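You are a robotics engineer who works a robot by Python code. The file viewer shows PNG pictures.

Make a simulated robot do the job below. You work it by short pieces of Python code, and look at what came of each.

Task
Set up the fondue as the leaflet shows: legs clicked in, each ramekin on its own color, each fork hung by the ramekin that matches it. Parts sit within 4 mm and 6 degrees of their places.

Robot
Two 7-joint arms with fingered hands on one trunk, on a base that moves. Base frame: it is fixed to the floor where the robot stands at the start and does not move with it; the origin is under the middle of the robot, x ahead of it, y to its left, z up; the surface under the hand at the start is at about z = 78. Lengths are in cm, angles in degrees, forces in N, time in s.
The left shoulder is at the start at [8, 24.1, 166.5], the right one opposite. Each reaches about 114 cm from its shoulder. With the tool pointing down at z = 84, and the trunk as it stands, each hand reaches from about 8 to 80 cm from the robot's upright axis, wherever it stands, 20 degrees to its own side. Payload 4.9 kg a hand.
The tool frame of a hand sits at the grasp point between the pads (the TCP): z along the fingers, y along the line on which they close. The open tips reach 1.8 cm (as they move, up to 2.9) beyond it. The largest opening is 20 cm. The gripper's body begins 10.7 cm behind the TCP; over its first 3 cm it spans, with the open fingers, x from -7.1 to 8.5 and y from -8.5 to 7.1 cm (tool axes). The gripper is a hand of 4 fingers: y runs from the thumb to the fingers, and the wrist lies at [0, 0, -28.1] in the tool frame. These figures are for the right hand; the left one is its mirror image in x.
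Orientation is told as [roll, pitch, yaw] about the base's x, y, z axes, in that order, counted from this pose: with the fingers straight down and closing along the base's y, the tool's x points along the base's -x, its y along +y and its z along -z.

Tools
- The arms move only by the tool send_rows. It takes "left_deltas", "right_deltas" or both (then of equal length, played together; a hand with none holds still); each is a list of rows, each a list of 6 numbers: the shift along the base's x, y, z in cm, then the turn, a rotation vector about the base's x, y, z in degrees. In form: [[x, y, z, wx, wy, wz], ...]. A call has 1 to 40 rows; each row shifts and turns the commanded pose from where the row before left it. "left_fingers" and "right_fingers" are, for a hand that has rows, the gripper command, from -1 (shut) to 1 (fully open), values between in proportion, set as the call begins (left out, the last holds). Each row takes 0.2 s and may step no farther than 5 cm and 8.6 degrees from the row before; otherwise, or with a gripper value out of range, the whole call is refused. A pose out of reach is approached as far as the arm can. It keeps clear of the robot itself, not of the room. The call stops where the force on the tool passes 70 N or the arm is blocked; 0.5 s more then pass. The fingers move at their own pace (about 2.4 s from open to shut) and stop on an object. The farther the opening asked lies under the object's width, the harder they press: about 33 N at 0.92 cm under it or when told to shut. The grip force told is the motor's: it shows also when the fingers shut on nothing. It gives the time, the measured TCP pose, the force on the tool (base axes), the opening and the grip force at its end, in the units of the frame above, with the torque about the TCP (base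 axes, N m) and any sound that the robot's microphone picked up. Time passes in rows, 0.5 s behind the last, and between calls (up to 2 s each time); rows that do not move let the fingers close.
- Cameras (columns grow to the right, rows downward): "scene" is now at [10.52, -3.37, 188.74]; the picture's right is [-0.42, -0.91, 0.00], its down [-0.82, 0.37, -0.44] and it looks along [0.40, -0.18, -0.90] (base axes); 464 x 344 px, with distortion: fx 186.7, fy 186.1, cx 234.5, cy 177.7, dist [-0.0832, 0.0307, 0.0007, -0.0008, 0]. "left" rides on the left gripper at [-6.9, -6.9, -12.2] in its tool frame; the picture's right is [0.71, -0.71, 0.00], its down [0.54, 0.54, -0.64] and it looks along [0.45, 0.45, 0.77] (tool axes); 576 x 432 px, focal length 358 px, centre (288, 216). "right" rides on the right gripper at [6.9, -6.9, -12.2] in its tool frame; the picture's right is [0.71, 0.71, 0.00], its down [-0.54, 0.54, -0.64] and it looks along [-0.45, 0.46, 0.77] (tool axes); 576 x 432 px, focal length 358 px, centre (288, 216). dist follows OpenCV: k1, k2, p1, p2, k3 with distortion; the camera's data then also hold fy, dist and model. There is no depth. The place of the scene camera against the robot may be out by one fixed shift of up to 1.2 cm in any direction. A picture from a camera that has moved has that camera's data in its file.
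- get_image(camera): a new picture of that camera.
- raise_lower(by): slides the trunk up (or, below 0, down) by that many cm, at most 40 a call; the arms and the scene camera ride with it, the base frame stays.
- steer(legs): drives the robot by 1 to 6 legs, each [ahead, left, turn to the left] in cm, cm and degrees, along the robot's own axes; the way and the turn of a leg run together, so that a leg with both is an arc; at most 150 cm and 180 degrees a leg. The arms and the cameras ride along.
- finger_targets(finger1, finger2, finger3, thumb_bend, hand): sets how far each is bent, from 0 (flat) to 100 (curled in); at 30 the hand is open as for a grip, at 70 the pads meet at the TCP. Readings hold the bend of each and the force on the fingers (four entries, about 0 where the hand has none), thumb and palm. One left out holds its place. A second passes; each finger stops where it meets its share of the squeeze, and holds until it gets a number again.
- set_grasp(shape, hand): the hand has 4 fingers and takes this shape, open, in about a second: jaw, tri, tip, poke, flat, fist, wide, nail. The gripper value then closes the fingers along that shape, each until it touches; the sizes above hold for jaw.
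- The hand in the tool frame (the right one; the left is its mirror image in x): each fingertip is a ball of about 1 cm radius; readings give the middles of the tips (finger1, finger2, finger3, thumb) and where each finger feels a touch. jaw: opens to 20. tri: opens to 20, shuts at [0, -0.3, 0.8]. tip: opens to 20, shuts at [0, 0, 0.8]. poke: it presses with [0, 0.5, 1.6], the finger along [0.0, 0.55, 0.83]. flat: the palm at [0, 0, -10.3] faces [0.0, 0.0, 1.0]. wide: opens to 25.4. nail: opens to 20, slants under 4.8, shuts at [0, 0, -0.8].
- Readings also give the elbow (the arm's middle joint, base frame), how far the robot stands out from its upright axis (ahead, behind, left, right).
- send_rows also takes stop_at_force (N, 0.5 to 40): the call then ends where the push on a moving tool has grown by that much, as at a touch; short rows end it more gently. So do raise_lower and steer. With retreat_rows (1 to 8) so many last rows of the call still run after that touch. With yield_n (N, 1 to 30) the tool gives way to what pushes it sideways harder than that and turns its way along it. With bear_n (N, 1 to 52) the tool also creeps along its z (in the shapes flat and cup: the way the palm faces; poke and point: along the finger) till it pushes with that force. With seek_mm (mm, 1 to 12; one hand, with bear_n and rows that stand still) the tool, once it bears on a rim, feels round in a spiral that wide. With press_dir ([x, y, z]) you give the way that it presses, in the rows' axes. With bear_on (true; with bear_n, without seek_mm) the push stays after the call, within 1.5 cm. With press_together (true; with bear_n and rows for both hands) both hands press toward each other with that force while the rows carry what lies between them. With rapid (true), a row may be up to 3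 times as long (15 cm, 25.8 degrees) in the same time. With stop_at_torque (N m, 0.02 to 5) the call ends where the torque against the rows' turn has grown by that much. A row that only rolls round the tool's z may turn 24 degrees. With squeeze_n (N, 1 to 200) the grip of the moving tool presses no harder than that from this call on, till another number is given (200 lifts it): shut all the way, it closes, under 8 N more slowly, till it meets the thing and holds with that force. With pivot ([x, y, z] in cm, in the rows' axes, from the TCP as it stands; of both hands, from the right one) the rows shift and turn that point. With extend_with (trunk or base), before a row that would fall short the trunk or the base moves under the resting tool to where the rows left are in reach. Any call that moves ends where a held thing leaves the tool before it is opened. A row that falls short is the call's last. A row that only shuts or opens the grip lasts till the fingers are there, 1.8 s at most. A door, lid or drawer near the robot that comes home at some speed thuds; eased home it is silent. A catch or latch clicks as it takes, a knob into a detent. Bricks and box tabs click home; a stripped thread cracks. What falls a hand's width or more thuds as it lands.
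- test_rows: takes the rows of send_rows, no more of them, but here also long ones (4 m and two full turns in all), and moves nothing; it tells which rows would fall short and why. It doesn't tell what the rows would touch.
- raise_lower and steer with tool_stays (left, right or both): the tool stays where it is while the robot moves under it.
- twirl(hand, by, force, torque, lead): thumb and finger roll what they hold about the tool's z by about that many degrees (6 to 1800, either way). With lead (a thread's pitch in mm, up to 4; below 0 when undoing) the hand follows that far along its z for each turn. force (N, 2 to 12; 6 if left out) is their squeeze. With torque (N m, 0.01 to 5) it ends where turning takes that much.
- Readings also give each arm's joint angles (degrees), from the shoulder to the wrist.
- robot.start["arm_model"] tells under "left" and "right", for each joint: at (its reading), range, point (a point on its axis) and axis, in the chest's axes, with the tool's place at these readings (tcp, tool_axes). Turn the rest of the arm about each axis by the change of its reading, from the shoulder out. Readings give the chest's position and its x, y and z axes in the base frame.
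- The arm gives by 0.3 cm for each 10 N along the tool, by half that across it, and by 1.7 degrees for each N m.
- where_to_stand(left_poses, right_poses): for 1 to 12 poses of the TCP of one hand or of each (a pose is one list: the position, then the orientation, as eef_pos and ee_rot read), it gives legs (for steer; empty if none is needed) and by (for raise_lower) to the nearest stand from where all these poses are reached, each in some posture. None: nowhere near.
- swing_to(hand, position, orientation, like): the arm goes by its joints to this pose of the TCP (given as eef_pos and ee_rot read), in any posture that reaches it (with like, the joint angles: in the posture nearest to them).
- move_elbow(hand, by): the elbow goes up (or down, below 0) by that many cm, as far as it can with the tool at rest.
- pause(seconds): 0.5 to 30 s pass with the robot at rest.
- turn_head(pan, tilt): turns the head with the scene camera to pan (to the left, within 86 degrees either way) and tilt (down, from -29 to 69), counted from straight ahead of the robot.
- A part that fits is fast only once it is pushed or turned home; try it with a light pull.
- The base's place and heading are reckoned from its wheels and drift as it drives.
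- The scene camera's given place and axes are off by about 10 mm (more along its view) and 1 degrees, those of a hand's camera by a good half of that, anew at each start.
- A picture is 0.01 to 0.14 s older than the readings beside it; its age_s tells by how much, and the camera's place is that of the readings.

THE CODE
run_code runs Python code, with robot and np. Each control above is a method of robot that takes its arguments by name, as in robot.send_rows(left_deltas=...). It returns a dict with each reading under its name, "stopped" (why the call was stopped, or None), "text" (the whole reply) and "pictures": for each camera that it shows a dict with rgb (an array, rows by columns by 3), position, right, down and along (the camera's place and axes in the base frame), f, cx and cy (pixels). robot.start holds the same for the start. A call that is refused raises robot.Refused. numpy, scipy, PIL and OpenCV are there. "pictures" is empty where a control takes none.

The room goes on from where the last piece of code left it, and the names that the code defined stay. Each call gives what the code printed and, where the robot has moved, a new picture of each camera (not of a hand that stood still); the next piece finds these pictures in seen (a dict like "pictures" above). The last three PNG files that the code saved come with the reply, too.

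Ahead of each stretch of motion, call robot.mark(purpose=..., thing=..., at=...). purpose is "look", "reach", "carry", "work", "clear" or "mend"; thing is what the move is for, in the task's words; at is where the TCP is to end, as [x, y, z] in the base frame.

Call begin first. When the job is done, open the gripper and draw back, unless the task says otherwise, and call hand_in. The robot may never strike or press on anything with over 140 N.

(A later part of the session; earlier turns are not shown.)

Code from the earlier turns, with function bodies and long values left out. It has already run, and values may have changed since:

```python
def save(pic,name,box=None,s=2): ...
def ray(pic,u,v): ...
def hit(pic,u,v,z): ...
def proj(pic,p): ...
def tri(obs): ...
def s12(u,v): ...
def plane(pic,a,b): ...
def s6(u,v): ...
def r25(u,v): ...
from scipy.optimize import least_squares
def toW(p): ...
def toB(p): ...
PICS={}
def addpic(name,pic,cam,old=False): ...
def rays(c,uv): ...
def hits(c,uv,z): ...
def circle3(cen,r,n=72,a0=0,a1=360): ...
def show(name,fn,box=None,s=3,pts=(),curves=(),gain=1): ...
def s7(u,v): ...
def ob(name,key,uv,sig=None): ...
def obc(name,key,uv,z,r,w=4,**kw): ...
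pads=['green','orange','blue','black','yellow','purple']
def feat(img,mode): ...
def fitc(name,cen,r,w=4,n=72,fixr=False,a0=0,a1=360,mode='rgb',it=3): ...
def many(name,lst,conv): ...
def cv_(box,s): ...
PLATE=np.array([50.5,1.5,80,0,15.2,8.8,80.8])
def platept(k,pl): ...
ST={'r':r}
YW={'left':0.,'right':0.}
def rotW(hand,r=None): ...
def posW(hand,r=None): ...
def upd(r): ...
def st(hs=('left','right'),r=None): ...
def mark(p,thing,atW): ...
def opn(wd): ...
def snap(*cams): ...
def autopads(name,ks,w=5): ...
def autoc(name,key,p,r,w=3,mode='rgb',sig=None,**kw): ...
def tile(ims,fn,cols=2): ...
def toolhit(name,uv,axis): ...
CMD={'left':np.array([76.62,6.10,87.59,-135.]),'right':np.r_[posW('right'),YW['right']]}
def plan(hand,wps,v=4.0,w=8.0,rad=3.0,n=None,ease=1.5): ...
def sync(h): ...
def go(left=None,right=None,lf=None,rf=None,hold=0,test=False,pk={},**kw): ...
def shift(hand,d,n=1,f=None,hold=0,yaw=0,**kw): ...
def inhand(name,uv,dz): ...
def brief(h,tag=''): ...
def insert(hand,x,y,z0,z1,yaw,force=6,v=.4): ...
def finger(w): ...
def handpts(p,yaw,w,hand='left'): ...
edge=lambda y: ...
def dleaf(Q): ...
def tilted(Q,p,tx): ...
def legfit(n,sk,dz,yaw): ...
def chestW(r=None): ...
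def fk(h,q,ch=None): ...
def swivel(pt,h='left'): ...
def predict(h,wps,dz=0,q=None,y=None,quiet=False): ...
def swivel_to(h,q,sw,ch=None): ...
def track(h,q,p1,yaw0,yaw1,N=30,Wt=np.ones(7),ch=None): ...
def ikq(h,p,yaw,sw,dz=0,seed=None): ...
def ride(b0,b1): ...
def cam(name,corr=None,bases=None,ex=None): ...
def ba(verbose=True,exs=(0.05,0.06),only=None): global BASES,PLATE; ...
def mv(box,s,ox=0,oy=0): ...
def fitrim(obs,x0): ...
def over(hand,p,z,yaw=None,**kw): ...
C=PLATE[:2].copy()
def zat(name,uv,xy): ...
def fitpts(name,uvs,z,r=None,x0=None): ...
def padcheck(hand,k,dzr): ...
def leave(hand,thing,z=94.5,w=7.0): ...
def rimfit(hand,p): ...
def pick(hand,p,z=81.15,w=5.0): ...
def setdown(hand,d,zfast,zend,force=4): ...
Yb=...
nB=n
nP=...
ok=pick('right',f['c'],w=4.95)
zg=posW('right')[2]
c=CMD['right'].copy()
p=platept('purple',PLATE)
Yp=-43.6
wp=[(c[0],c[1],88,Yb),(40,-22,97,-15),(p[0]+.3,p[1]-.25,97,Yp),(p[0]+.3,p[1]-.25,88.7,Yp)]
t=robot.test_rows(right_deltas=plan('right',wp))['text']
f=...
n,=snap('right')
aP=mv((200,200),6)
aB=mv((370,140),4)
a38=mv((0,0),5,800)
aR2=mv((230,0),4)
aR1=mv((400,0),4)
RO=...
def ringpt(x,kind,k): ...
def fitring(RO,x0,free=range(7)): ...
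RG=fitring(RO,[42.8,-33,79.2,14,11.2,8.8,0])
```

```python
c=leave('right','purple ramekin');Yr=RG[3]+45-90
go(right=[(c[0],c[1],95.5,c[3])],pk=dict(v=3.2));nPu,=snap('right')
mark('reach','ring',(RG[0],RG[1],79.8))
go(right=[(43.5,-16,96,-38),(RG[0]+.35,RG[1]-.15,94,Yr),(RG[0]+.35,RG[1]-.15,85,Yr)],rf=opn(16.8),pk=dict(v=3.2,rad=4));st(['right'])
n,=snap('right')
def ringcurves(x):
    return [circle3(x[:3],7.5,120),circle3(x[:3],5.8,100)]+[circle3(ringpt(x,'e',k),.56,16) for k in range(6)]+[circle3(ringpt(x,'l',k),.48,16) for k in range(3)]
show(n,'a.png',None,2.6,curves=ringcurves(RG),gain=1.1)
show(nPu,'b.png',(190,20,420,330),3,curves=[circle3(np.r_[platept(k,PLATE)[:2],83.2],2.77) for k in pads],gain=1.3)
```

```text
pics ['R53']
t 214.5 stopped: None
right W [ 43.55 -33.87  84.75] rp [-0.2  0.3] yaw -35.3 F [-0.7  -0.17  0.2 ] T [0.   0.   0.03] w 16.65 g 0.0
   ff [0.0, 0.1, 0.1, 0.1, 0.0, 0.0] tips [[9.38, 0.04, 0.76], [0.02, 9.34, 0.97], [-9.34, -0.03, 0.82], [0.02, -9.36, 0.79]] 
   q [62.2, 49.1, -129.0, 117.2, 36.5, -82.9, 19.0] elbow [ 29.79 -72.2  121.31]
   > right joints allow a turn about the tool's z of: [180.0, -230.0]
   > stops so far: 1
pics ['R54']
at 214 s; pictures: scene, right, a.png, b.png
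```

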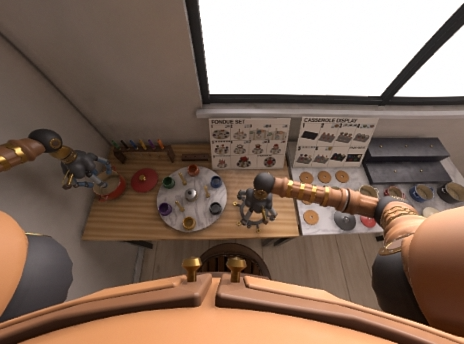

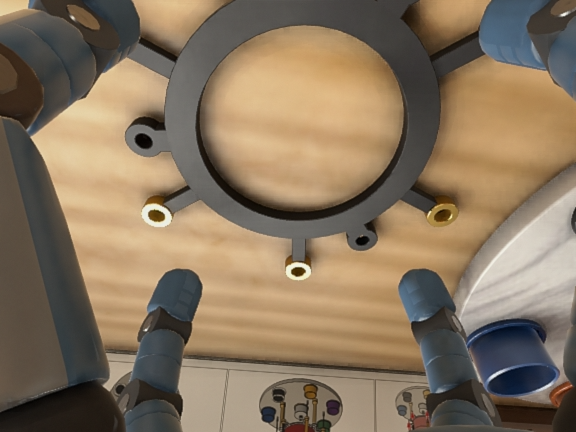

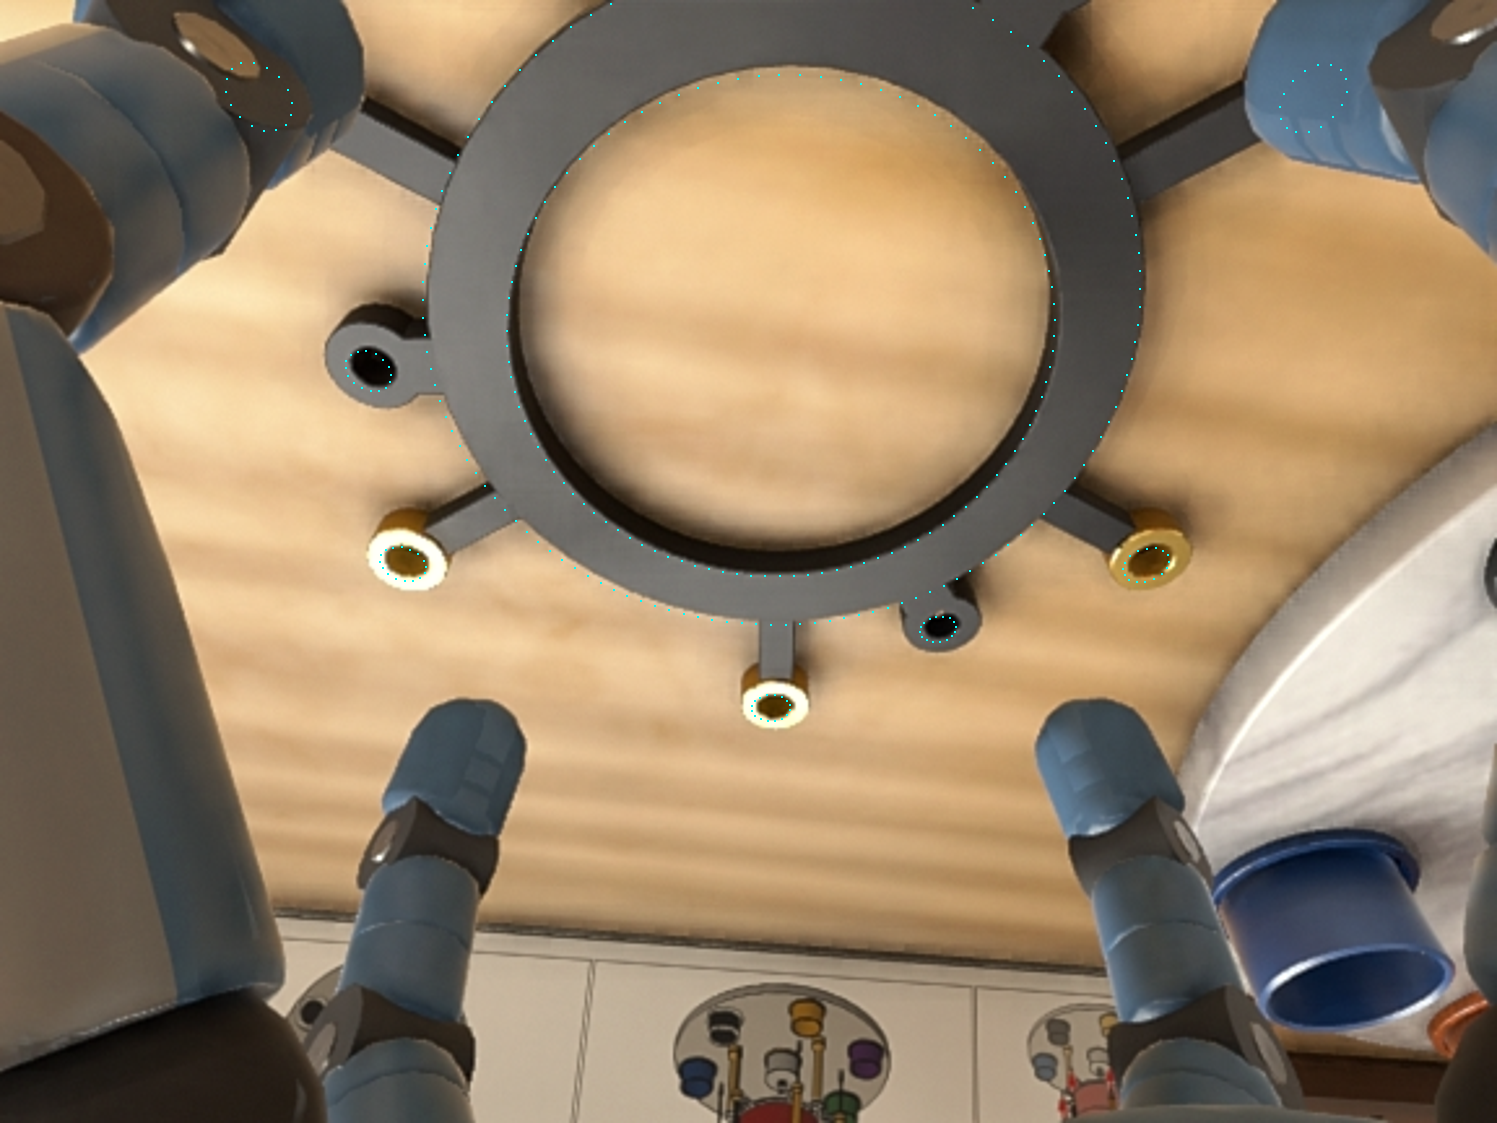

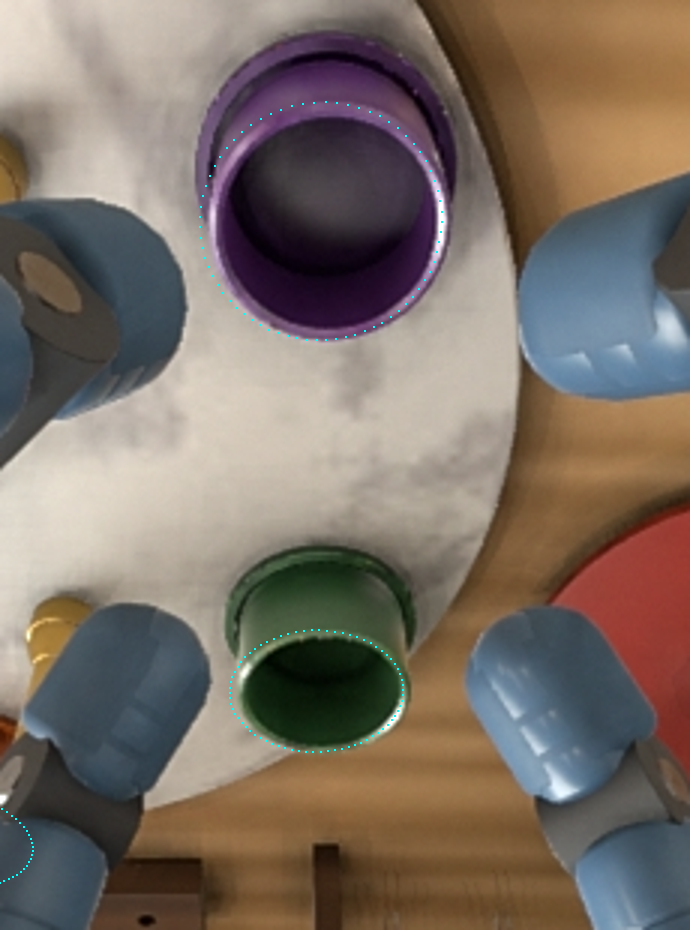

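```python
a=mv((0,0),2.6);nR=n
RO2=[(n,'l',a(373,367)),(n,'l',a(941,626)),(n,'e',a(405,561)),(n,'e',a(775,706)),(n,'e',a(1151,560))]
RG2=fitring(RO2,RG,free=[0,1,3,4,5]);RG3=fitring(RO2,RG,free=[0,1,2,3])
c=CMD['right'].copy();d=RG2[:2]-posW('right')[:2];print(d,c)
Yr=RG2[3]-45+(c[3]-YW['right'])*.5
x,y=c[0]+d[0]-.05,c[1]+d[1]
go(right=[(x,y,81.3,Yr)],pk=dict(v=1.8));brief('right')
e=(RG2[:2]-posW('right')[:2])*.6
r=insert('right',x+e[0],y+e[1],80.8,79.2,Yr,force=5,v=.35);st(['right'])
n,=snap('right');show(n,'a.png',None,2.6,gain=1.1)
```

```text
[ 43.42 -33.89  78.89   9.59  10.84   8.81  -0.01] rms 0.24 [2, 0, 5, 0, 1]
[ 43.44 -33.87  78.87   9.56  10.84   8.85  -0.01] rms 0.32 [2, 0, 5, 0, 1]
[-0.13 -0.02] [ 43.91 -34.09  85.   -35.52   0.     0.  ]
 t 215.7 [ 43.32 -33.82  81.08] F [-1.35  0.17 -0.2 ] w 16.65 elbowY -71.3  []
insert t 217.5 [ 43.54 -33.87  79.94] F [ 0.51 -0.34 -0.2 ] w 16.86 elbowY -71.3 stopped in row 7 (right hand): the force on the tool changed by as muc []
t 217.5 stopped: stopped in row 7 (right hand): the force on the tool changed by as much as was asked; the commanded pose now lies on the row's line, as far along as the tool got
right W [ 43.54 -33.87  79.94] rp [-0.1  0.2] yaw -35.4 F [ 0.51 -0.34 -0.2 ] T [ 0.02 -0.01 -0.01] w 16.86 g 0.1
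   ff [0.1, 0.1, 0.0, 0.0, 0.0, 0.0] tips [[9.38, 0.04, 0.76], [0.02, 9.34, 0.97], [-9.37, -0.03, 0.81], [0.02, -9.36, 0.79]] 
   q [61.9, 47.2, -131.5, 110.9, 34.3, -77.7, 17.7] elbow [ 29.09 -71.25 120.3 ]
   > right joints allow a turn about the tool's z of: [180.0, -220.0]
   > stops so far: 1
   > stopped in row 7 (right hand): the force on the tool changed by as much as was asked; the commanded pose now lies on the row's line, as far along as the tool got
pics ['R55']
at 218 s; pictures: scene, right, a.png
```

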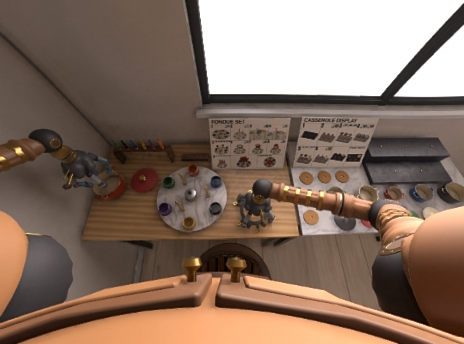

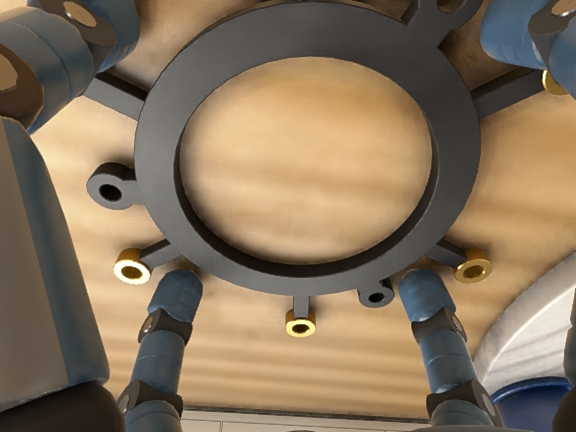

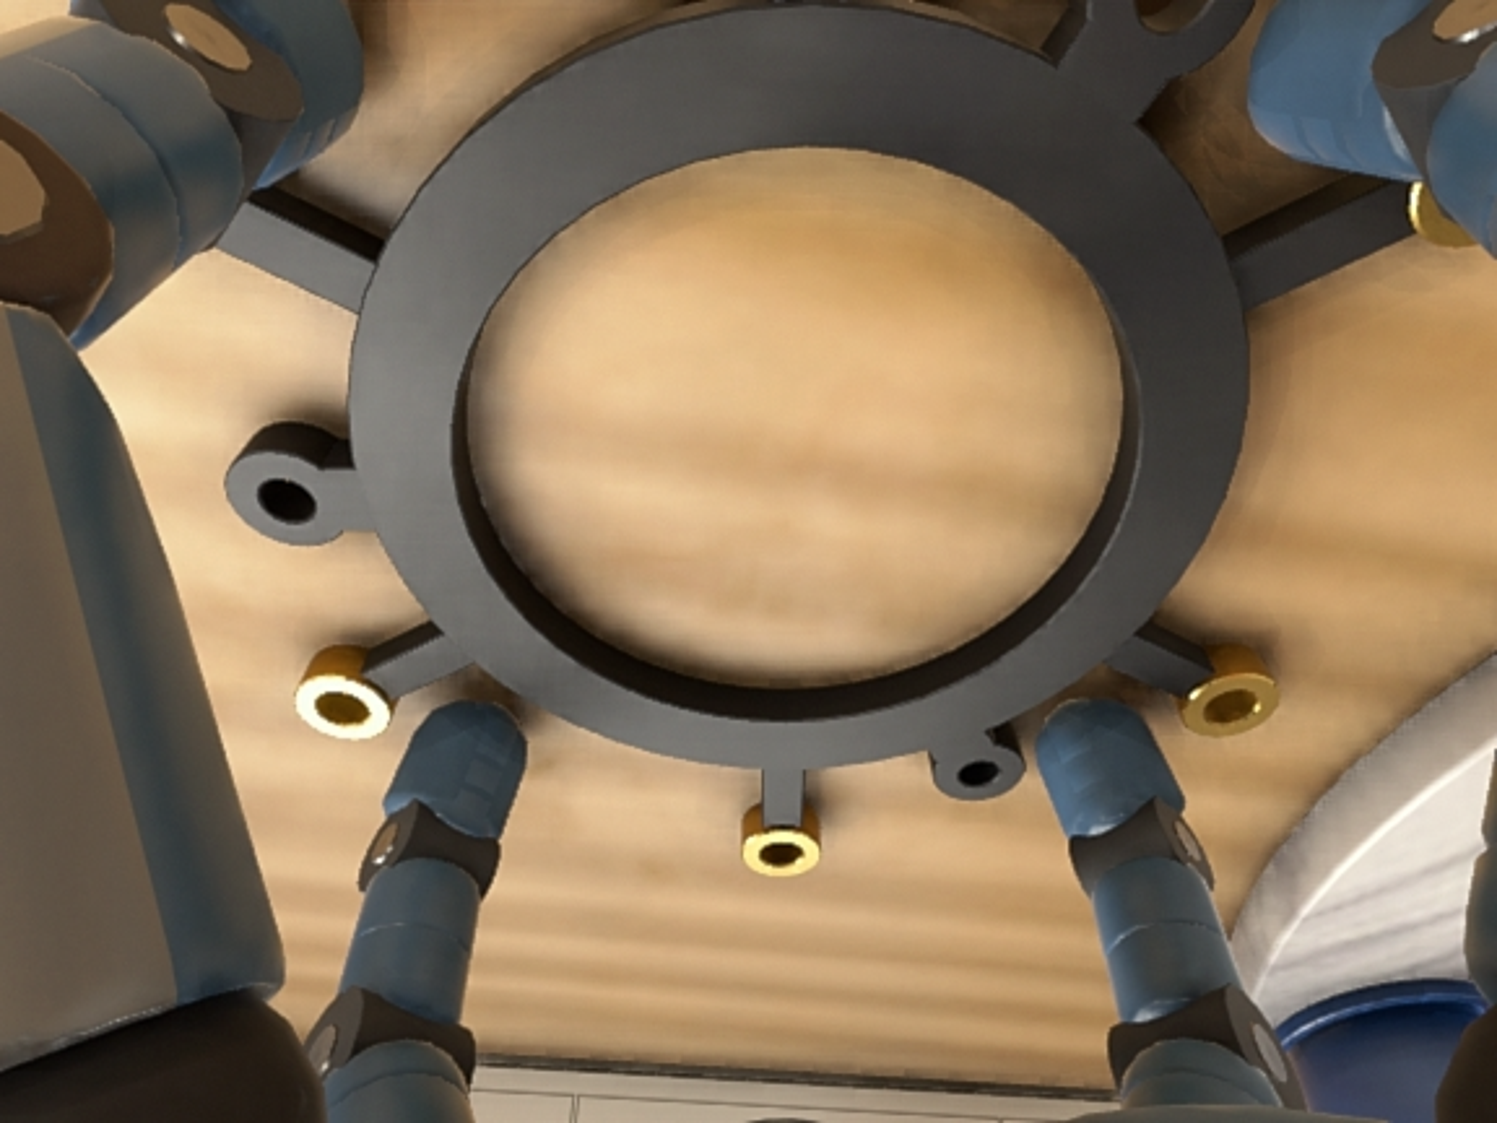

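```python
shift('right',[0,0,-.42],2,f=opn(14.5),hold=2);st(['right'])
n,=snap('right');nGr=n;show(n,'a.png',None,2.6,gain=1.1)
```

```text
t 218.8 stopped: None
right W [ 43.51 -33.75  79.98] rp [0.2 0.1] yaw -35.5 F [ 1.06  2.02 11.4 ] T [ 0.08 -0.13 -0.01] w 13.91 g 6.4
   ff [11.6, 10.2, 12.9, 0.1, 7.5, 0.0] tips [[7.8, 0.0, 0.9], [0.05, 7.91, 0.91], [-7.95, 0.07, 0.79], [-0.04, -7.87, 0.79]] 
   q [62.0, 47.1, -131.5, 111.0, 34.1, -77.5, 17.9] elbow [ 29.09 -71.25 120.3 ]
   > left_mean force: [-0.06, 0.19, 0.11]
   > right_mean force: [1.15, -0.4, 12.08]
   > right_touch: [[7.33, -0.02, 1.2], [-0.02, 7.55, 1.09], [-7.72, -0.06, 1.11], [-0.02, -7.44, 0.91]]
   > right joints allow a turn about the tool's z of: [180.0, -220.0]
   > stops so far: 1
pics ['R56']
at 219 s; pictures: scene, right, a.png
```

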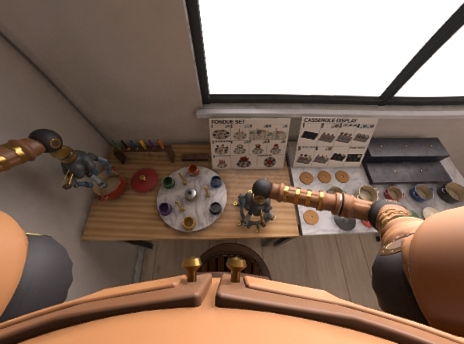

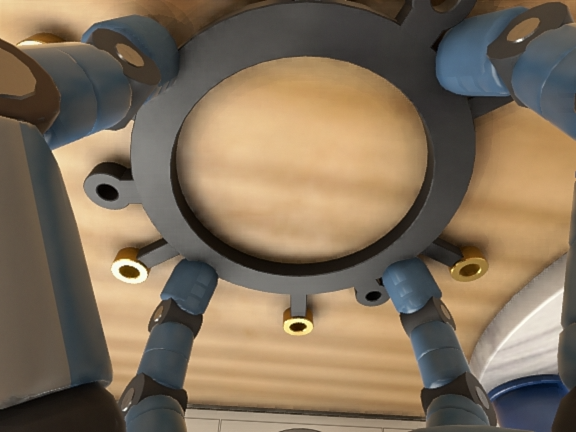

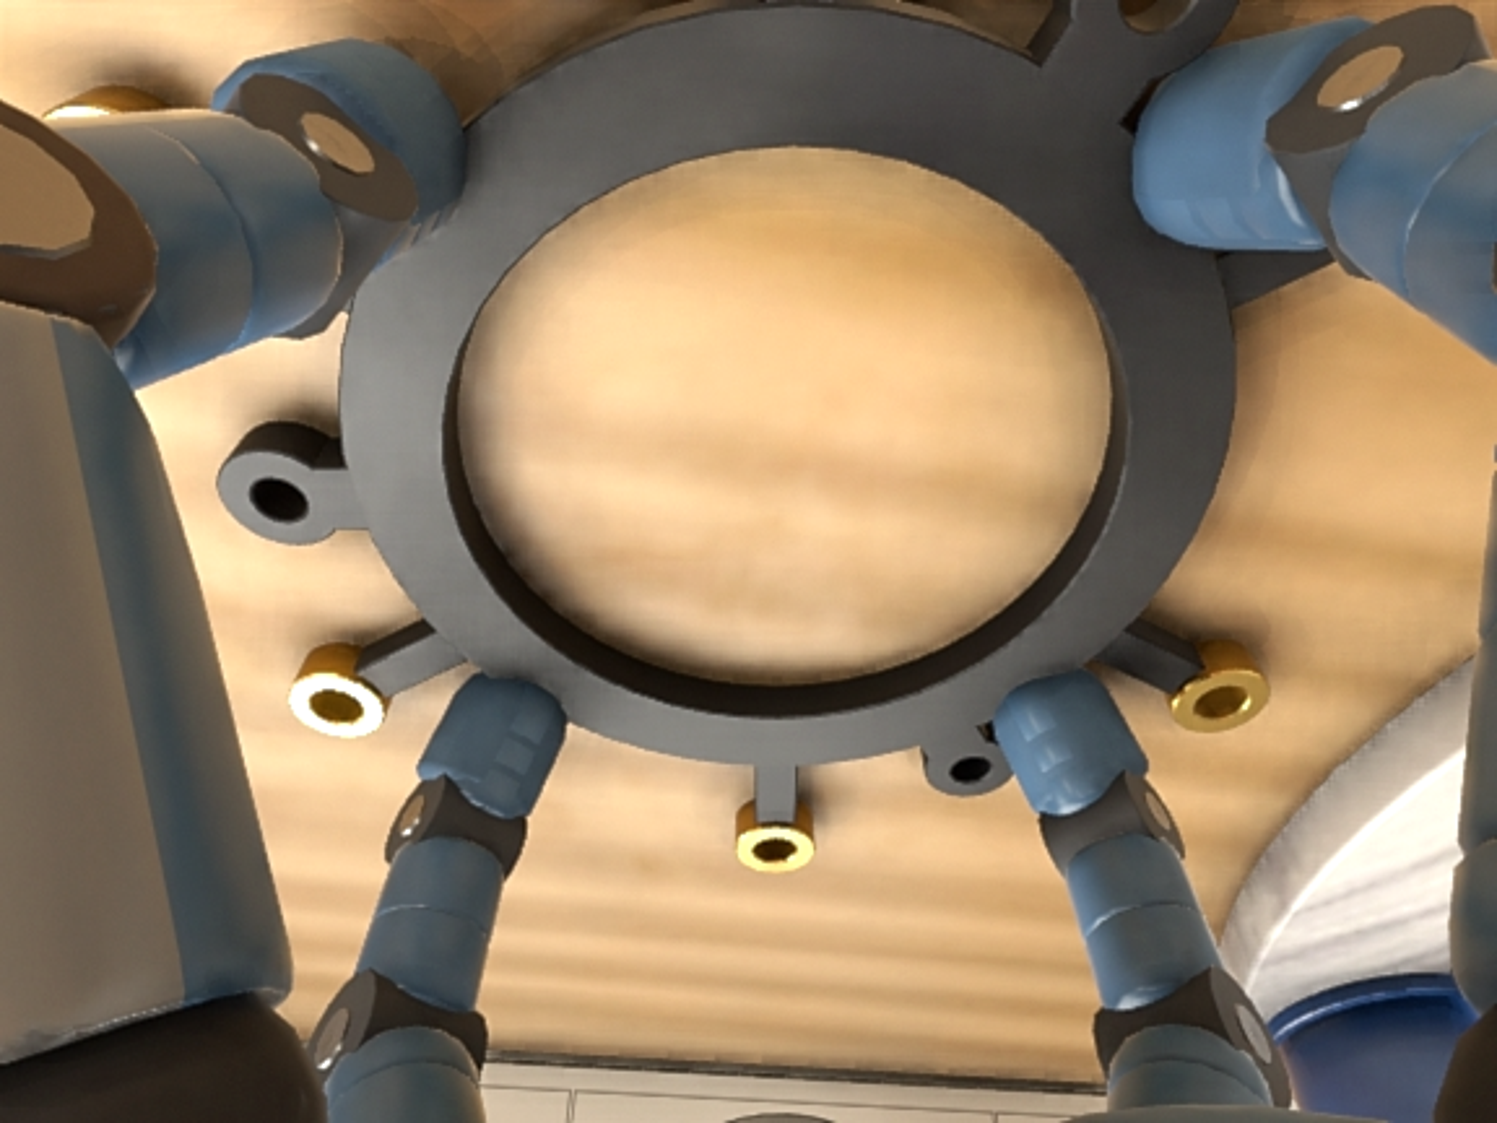

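```python
mark('carry','ring',(C[0],C[1],93.2))
shift('right',[0,0,1.0],3,hold=4);st(['right'])
def ringfit(n,x0,free=(0,1,2,3),show_=True):
    RO=[]
    for kind,k,rr in [('l',2,.47),('l',0,.47),('e',5,.56),('e',0,.56),('e',1,.56)]:
        f=fitc(n,ringpt(x0,kind,k),rr,5,mode='dark',n=32,fixr=True,it=4)
        if f is not None and f['res']<.7: RO.append((n,kind,f['uv']))
    x=fitring(RO,x0,free=free);d=PICS[n];print('in hand',x[:3]-d['tcp'],'yaw rel',x[3]-YW['right'])
    if show_: show(n,'a.png',None,2.6,curves=ringcurves(x),gain=1.1)
    return x
RG[4:7]=[10.84,8.82,0]
x0=RG.copy();x0[:2]=RG2[:2];x0[3]=RG2[3];xg=ringfit(nGr,x0,show_=False)
n,=snap('right');x1=xg.copy();x1[:3]+=PICS[n]['tcp']-PICS[nGr]['tcp'];x1=ringfit(n,x1)
```

```text
t 219.9 stopped: stopped in row 4 (right hand): the held thing left the tool; the commanded pose is now the measured one
right W [ 43.63 -33.82  80.13] rp [-0.1  0.3] yaw -35.5 F [-0.5   0.19  1.2 ] T [-0.01 -0.05  0.02] w 14.53 g 0.0
   ff [0.1, 0.7, 0.6, 0.0, 0.0, 0.0] tips [[8.11, 0.03, 0.79], [-0.03, 8.37, 0.84], [-8.35, -0.02, 0.79], [0.05, -8.17, 0.82]] 
   q [61.9, 47.2, -131.4, 111.2, 34.4, -77.9, 17.9] elbow [ 29.09 -71.25 120.3 ]
   > right_touch: [-, [0.1, 7.48, 1.03], [-7.55, -0.03, 1.09], -]
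   > right joints allow a turn about the tool's z of: [180.0, -220.0]
   > stops so far: 1
   > stopped in row 4 (right hand): the held thing left the tool; the commanded pose is now the measured one
[ 43.56 -33.82  78.88   9.58  10.84   8.82   0.  ] rms 0.27 [2, 0, 5, 0, 1]
in hand [ 0.05 -0.07 -1.1 ] yaw rel 45.08045644935753
pics ['R57']
[ 43.43 -33.83  78.84   9.55  10.84   8.82   0.  ] rms 0.07 [2, 0, 5, 0]
in hand [-0.2  -0.01 -1.29] yaw rel 45.05287551179716
at 220 s; pictures: scene, right, a.png
```

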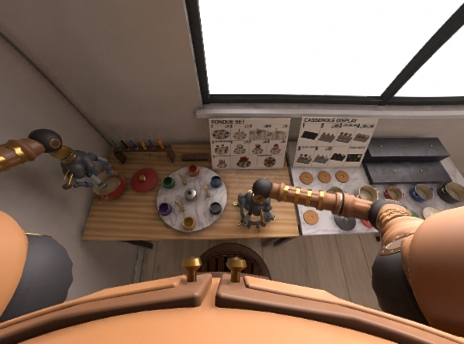

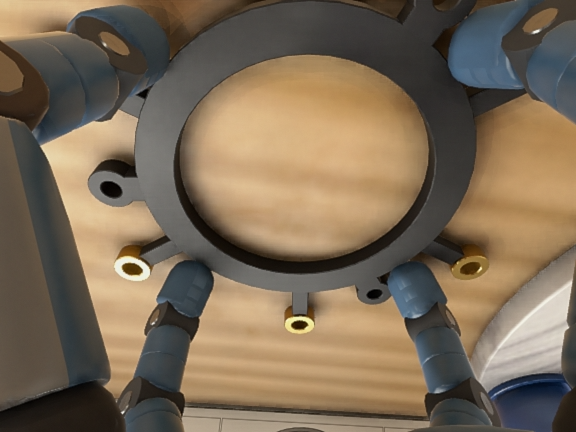

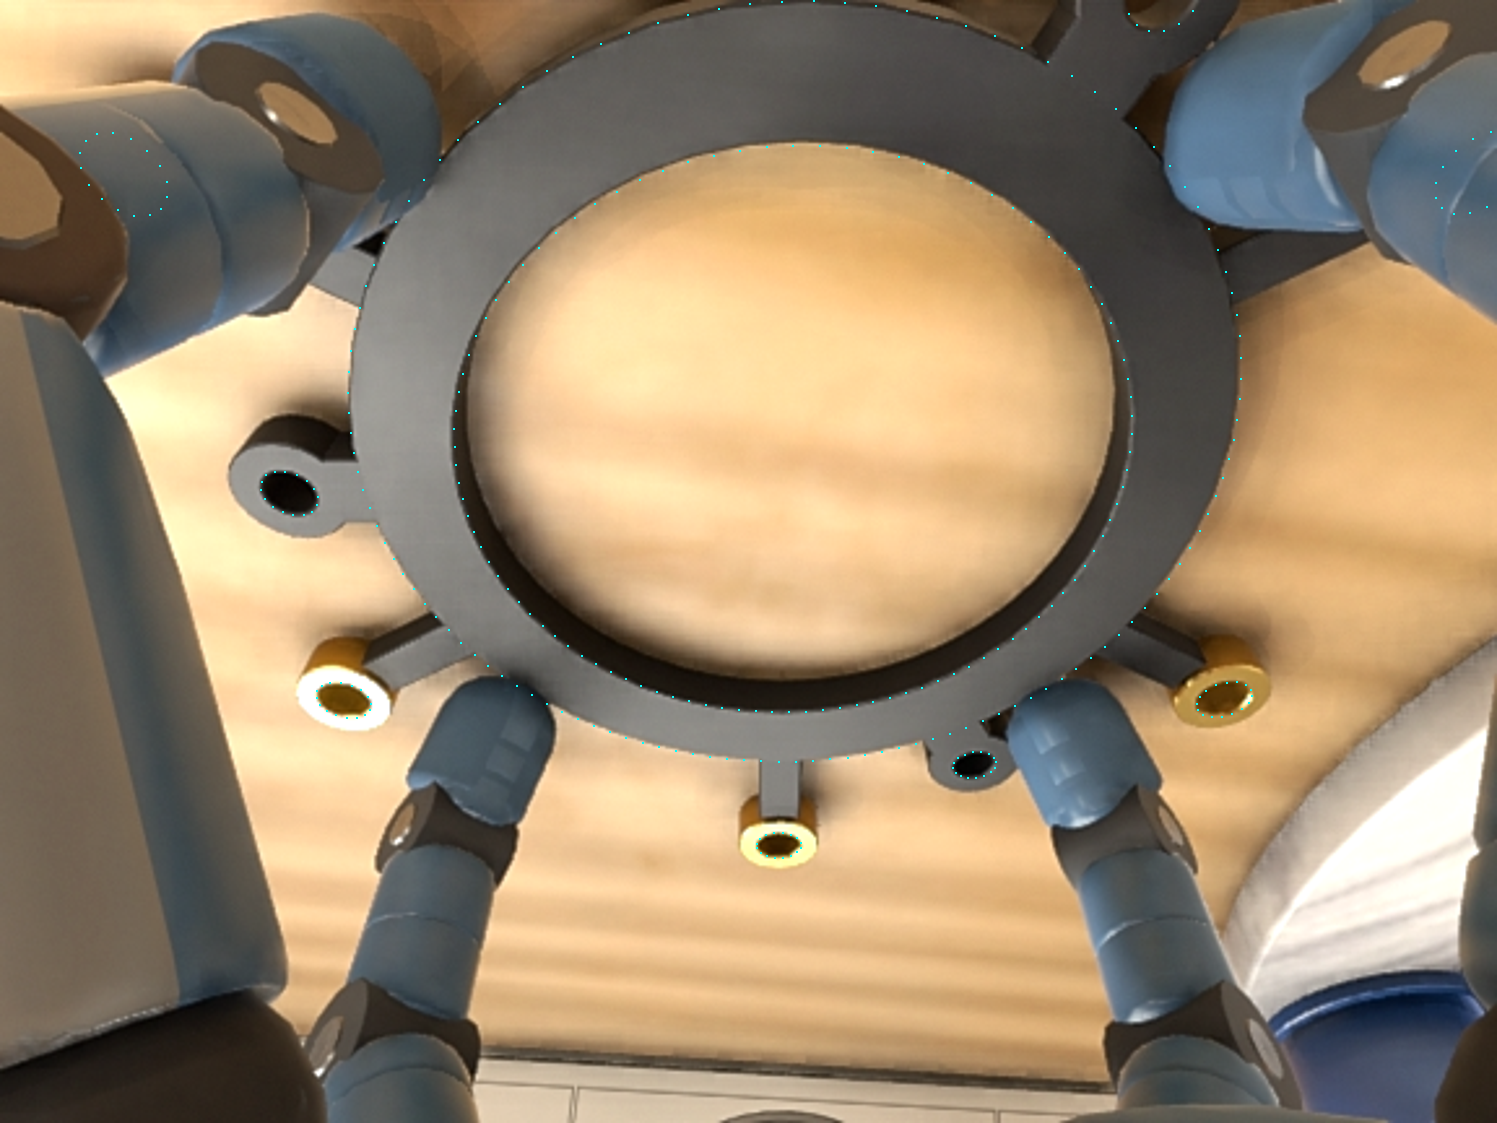

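```python
mark('mend','ring',(43.5,-33.85,79.7))
print(CMD['right'])
CMD['right'][4:6]=0
c=CMD['right'].copy()
shift('right',[0,0,0],1,f=opn(16.0))
shift('right',[-.05,0,79.2-c[2]],3,hold=2);st(['right'])
```

```text
[ 43.63 -33.82  80.13 -35.5    0.09   0.3 ]
t 222.1 stopped: None
right W [ 43.46 -33.77  79.83] rp [0.3 0.1] yaw -35.4 F [-0.39 -0.86 18.3 ] T [ 0.01 -0.15 -0.03] w 15.9 g 0.1
   ff [7.7, 1.8, 8.8, 0.0, 0.0, 0.0] tips [[9.08, 0.05, 0.9], [0.05, 8.87, 0.78], [-8.96, -0.06, 0.75], [-0.05, -8.94, 0.78]] 
   q [62.0, 47.1, -131.6, 110.7, 34.0, -77.2, 17.8] elbow [ 29.09 -71.25 120.3 ]
   > left_mean force: [-0.1, -0.07, 0.11]
   > right_mean force: [-1.03, -0.04, 17.96]
   > right_touch: [[9.44, -0.22, 1.73], [-0.15, 9.4, 1.86], [-9.38, -0.09, 1.84], -]
   > right joints allow a turn about the tool's z of: [180.0, -220.0]
   > stops so far: 1
at 222 s; pictures: scene, right
```

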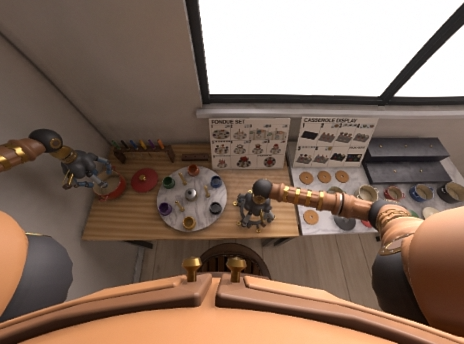

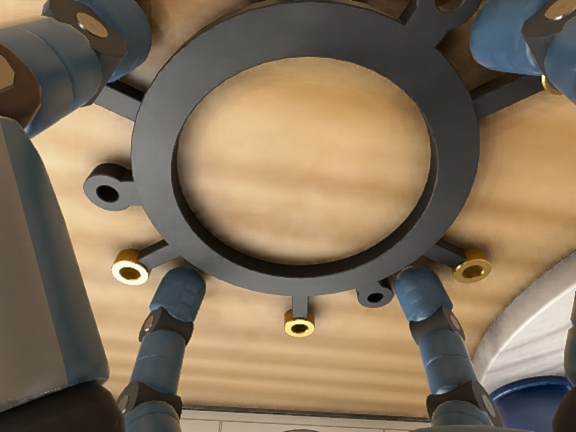

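```python
shift('right',[0,0,.4],1,f=opn(13.2),hold=6);st(['right'])
n,=snap('right');nGr=n;xg=ringfit(n,x0)
```

```text
t 224.0 stopped: None
right W [ 43.54 -33.86  79.88] rp [0.4 0.2] yaw -35.7 F [1.29 1.67 8.7 ] T [ 0.14 -0.14 -0.06] w 13.9 g 25.0
   ff [22.8, 23.4, 24.9, 0.1, 21.8, 0.0] tips [[7.82, -0.06, 0.83], [-0.04, 7.95, 0.75], [-8.16, 0.02, 0.81], [0.02, -8.04, 0.78]] 
   q [62.1, 47.2, -131.7, 111.0, 33.9, -77.2, 18.0] elbow [ 28.98 -70.97 120.28]
   > left_mean force: [-0.12, -0.09, -0.27]
   > right_mean force: [0.94, -0.22, 8.03]
   > right_touch: [[7.2, -0.06, 0.95], [0.07, 7.4, 1.02], [-7.56, -0.17, 0.92], [-0.09, -7.4, 0.82]]
   > right joints allow a turn about the tool's z of: [180.0, -220.0]
   > stops so far: 1
pics ['R58']
[ 43.56 -33.81  78.78   9.63  10.84   8.82   0.  ] rms 0.15 [2, 0, 5, 0, 1]
in hand [ 0.02  0.06 -1.1 ] yaw rel 45.328488732323564
at 224 s; pictures: scene, right, a.png
```

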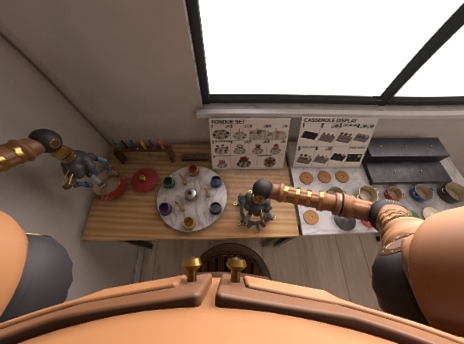

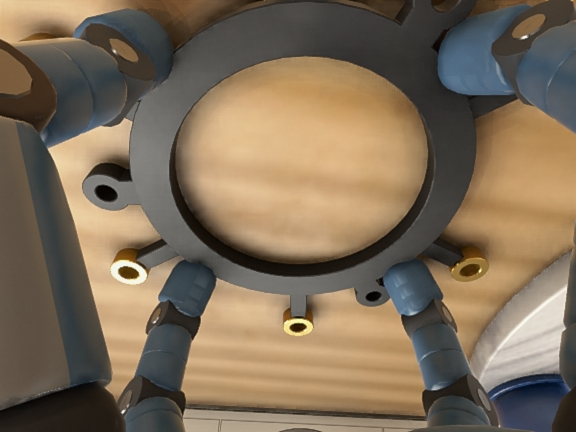

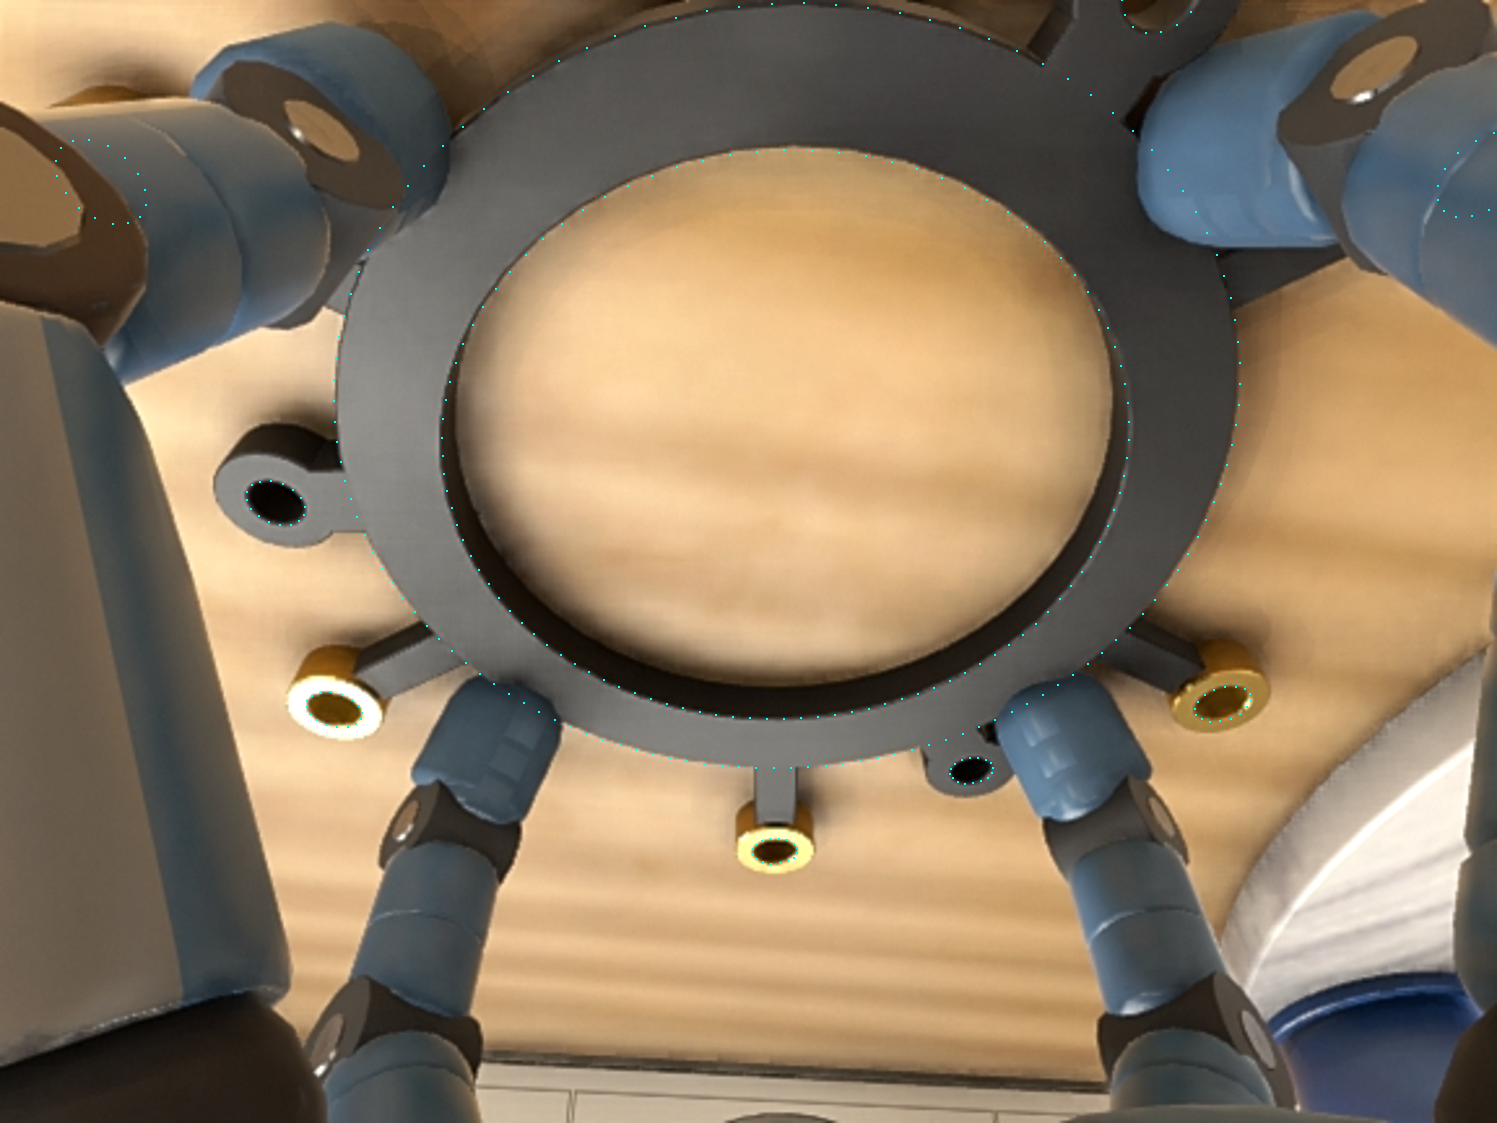

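```python
mark('carry','ring',(C[0],C[1],93.2))
shift('right',[0,0,1.4],3,hold=4);st(['right'])
n,=snap('right');x1=xg.copy();x1[:3]+=PICS[n]['tcp']-PICS[nGr]['tcp'];x1=ringfit(n,x1)
```

```text
t 224.9 stopped: stopped in row 2 (right hand): the force on the tool passed its limit at 130 N (the readings are from after the stop); the commanded pose is now the measured one
right W [ 43.69 -33.54  80.71] rp [0.5 0.2] yaw -35.6 F [1.01 1.38 5.9 ] T [ 0.05 -0.03  0.04] w 10.37 g 23.3
   ff [19.8, 0.0, 19.9, 0.0, 0.1, 0.0] tips [[6.98, 0.12, 0.85], [0.02, 3.61, 0.02], [-7.16, 0.41, 0.83], [0.02, -5.25, 0.54]] 
   q [62.0, 47.4, -131.3, 112.0, 34.2, -78.0, 18.2] elbow [ 29.15 -71.31 120.29]
   > right_touch: [[7.25, 0.09, 1.9], -, [-7.55, 0.6, 1.92], -]
   > right joints allow a turn about the tool's z of: [180.0, -220.0]
   > stops so far: 2, the hardest at 130 N
   > stopped in row 2 (right hand): the force on the tool passed its limit at 130 N (the readings are from after the stop); the commanded pose is now the measured one
pics ['R59']
Traceback (most recent call last):
  File "code87", line 4, in <module>
    n,=snap('right');x1=xg.copy();x1[:3]+=PICS[n]['tcp']-PICS[nGr]['tcp'];x1=ringfit(n,x1)
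                                                                             ~~~~~~~^^^^^^
  File "code84", line 9, in ringfit
    x=fitring(RO,x0,free=free);d=PICS[n];print('in hand',x[:3]-d['tcp'],'yaw rel',x[3]-YW['right'])
  File "code80", line 16, in fitring
    s=least_squares(f,x0[free],loss='soft_l1');x=x0.copy();x[free]=s.x;print(x,'rms',np.sqrt((s.fun**2).mean()).round(2),ks);return x
  File "code80", line 15, in f
    x=x0.copy();x[free]=y;return np.concatenate([proj(cs[n_],ringpt(x,kind,k))[0]-uv for (n_,kind,uv),k in zip(RO,ks)])
                                 ~~~~~~~~~~~~~~^^^^^^^^^^^^^^^^^^^^^^^^^^^^^^^^^^^^^^^^^^^^^^^^^^^^^^^^^^^^^^^^^^^^^^^^
ValueError: need at least one array to concatenate
at 225 s; hardest force stop 130 N; pictures: scene, right
```

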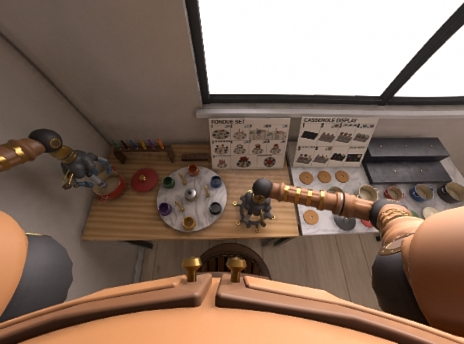

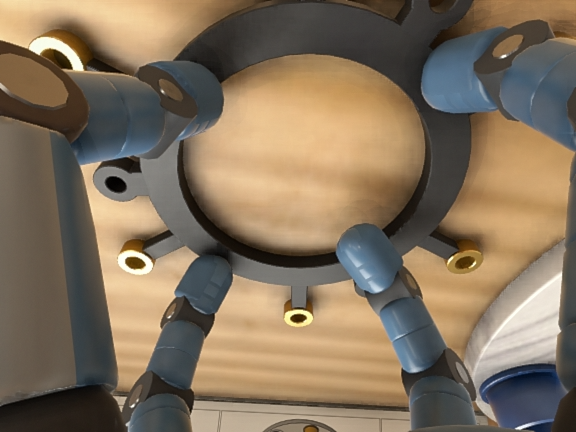

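```python
print(ST['r']['text'])
mark('mend','ring',(43.6,-33.6,83))
shift('right',[0,0,0],1,hold=4,squeeze_n=1);st(['right']);print(ST['r']['right_bend'])
```

```text
t: 224.9
left_eef_pos: [89.37, -3.19, 97.98]
left_ee_rot: [0.2, -0.1, -179.2]
left_contact_force: [-0.7, -0.6, 0.8]
left_torque: [0.0, -0.02, -0.02]
left_gripper_width: 6.84
left_grip_force: 0.0
left_shape: jaw
left_bend: [56.0, 56.0, 56.0, 56.0]
left_finger forces: [0.0, 0.0, 0.0, 0.1, 0.1, 0.0]
left_fingertips: [[-4.52, -0.02, 0.84], [0.01, 4.53, 0.75], [4.51, -0.06, 0.77], [0.03, -4.52, 0.83]]
left_joint angles: [89.9, 81.9, -117.1, 100.1, 76.1, -64.9, -26.9]
left_elbow: [67.98, 28.1, 144.43]
right_eef_pos: [28.45, -47.36, 80.71]
right_ee_rot: [0.5, 0.2, -82.6]
right_contact_force: [1.7, 0.2, 5.9]
right_torque: [0.01, -0.06, 0.04]
right_gripper_width: 10.37
right_grip_force: 23.3
right_shape: jaw
right_bend: [46.0, 61.0, 45.0, 50.0]
right_finger forces: [19.8, 0.0, 19.9, 0.0, 0.1, 0.0]
right_fingertips: [[6.98, 0.12, 0.85], [0.02, 3.61, 0.02], [-7.16, 0.41, 0.83], [0.02, -5.25, 0.54]]
right_touch: [[7.25, 0.09, 1.9], -, [-7.55, 0.6, 1.92], -]
right_joint angles: [62.0, 47.4, -131.3, 112.0, 34.2, -78.0, 18.2]
right_elbow: [-9.09, -62.48, 120.29]
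right joints allow a turn about the tool's z of: [180.0, -220.0]
trunk travel left (down, up): [-54.4, 29.6]
robot x, y, heading: [10.79, -9.69, -47.2]
stands out: [56.7, 30.0, 75.6, 57.7]
chest position: [10.71, -9.85, 152.65]
chest axes: [[0.6814, -0.7319, -0.0026], [0.7319, 0.6814, -0.0015], [0.0028, -0.0009, 1.0]]
head pan, tilt: [0.0, 63.5]
stops so far: 2, the hardest at 130 N
stopped in row 2 (right hand): the force on the tool passed its limit at 130 N (the readings are from after the stop); the commanded pose is now the measured one
t 226.5 stopped: None
right W [ 43.45 -33.49  80.66] rp [ 0.5 -0.3] yaw -35.5 F [-2.14  0.49  5.2 ] T [-0.19 -0.16  0.02] w 13.32 g 0.0
   ff [0.5, 0.1, 3.9, 0.1, 1.2, 0.1] tips [[7.63, -0.01, 0.89], [0.04, 7.67, 0.78], [-7.61, -0.14, 0.79], [-0.02, -7.69, 0.78]] 
   q [61.9, 47.4, -131.5, 112.1, 33.7, -78.2, 18.5] elbow [ 29.15 -71.31 120.29]
   > left_mean force: [-0.13, -0.18, -0.05]
   > right_mean force: [0.27, 0.39, 6.0]
   > right_touch: [[7.19, 0.18, 1.6], -, [-7.5, -0.15, 1.73], [-0.02, -7.37, 1.62]]
   > right joints allow a turn about the tool's z of: [180.0, -220.0]
   > stops so far: 2, the hardest at 130 N
[43.0, 43.0, 44.0, 43.0]
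at 226 s; pictures: scene, right
```

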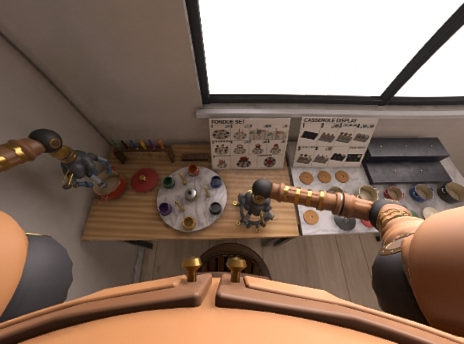

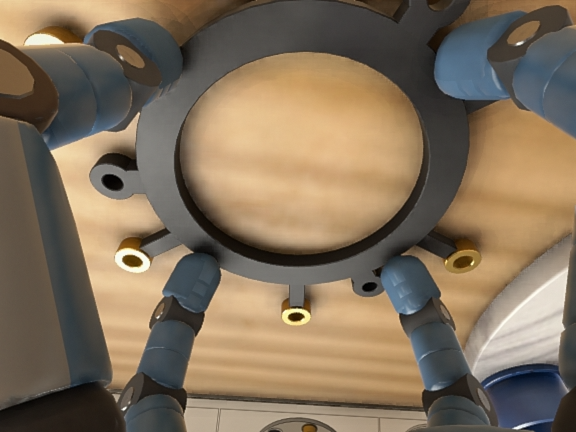

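```python
print(CMD['right'])
c=CMD['right'].copy()
go(right=[(c[0],c[1],82.0,-35.4)],pk=dict(v=.7))
shift('right',[0,0,0],1,f=opn(16.2));st(['right'])
n,=snap('right');x1=xg.copy();x1[2]=78.85;x1=ringfit(n,x1,free=(0,1,3))
```

```text
[ 43.69 -33.54  80.71 -35.6    0.52  -0.13]
t 228.8 stopped: None
right W [ 43.62 -33.57  81.83] rp [0.4 0. ] yaw -35.5 F [ 0.23  1.42 -0.4 ] T [-0.03 -0.04 -0.05] w 16.06 g 0.0
   ff [0.0, 0.1, 0.0, 0.1, 0.0, 0.1] tips [[9.05, -0.06, 0.82], [0.0, 9.09, 0.84], [-9.01, 0.03, 0.81], [-0.02, -8.98, 0.8]] 
   q [62.0, 47.9, -130.8, 113.5, 34.6, -79.3, 18.6] elbow [ 28.99 -71.38 120.69]
   > left_mean force: [0.04, 0.08, -0.11]
   > right_mean force: [0.11, 0.29, 0.12]
   > right joints allow a turn about the tool's z of: [180.0, -230.0]
   > stops so far: 2, the hardest at 130 N
pics ['R60']
[ 43.67 -33.65  78.85   9.11  10.84   8.82   0.  ] rms 0.8 [2, 0, 5, 0, 1]
in hand [ 0.05 -0.08 -2.98] yaw rel 44.6139342580195
at 229 s; pictures: scene, right, a.png
```

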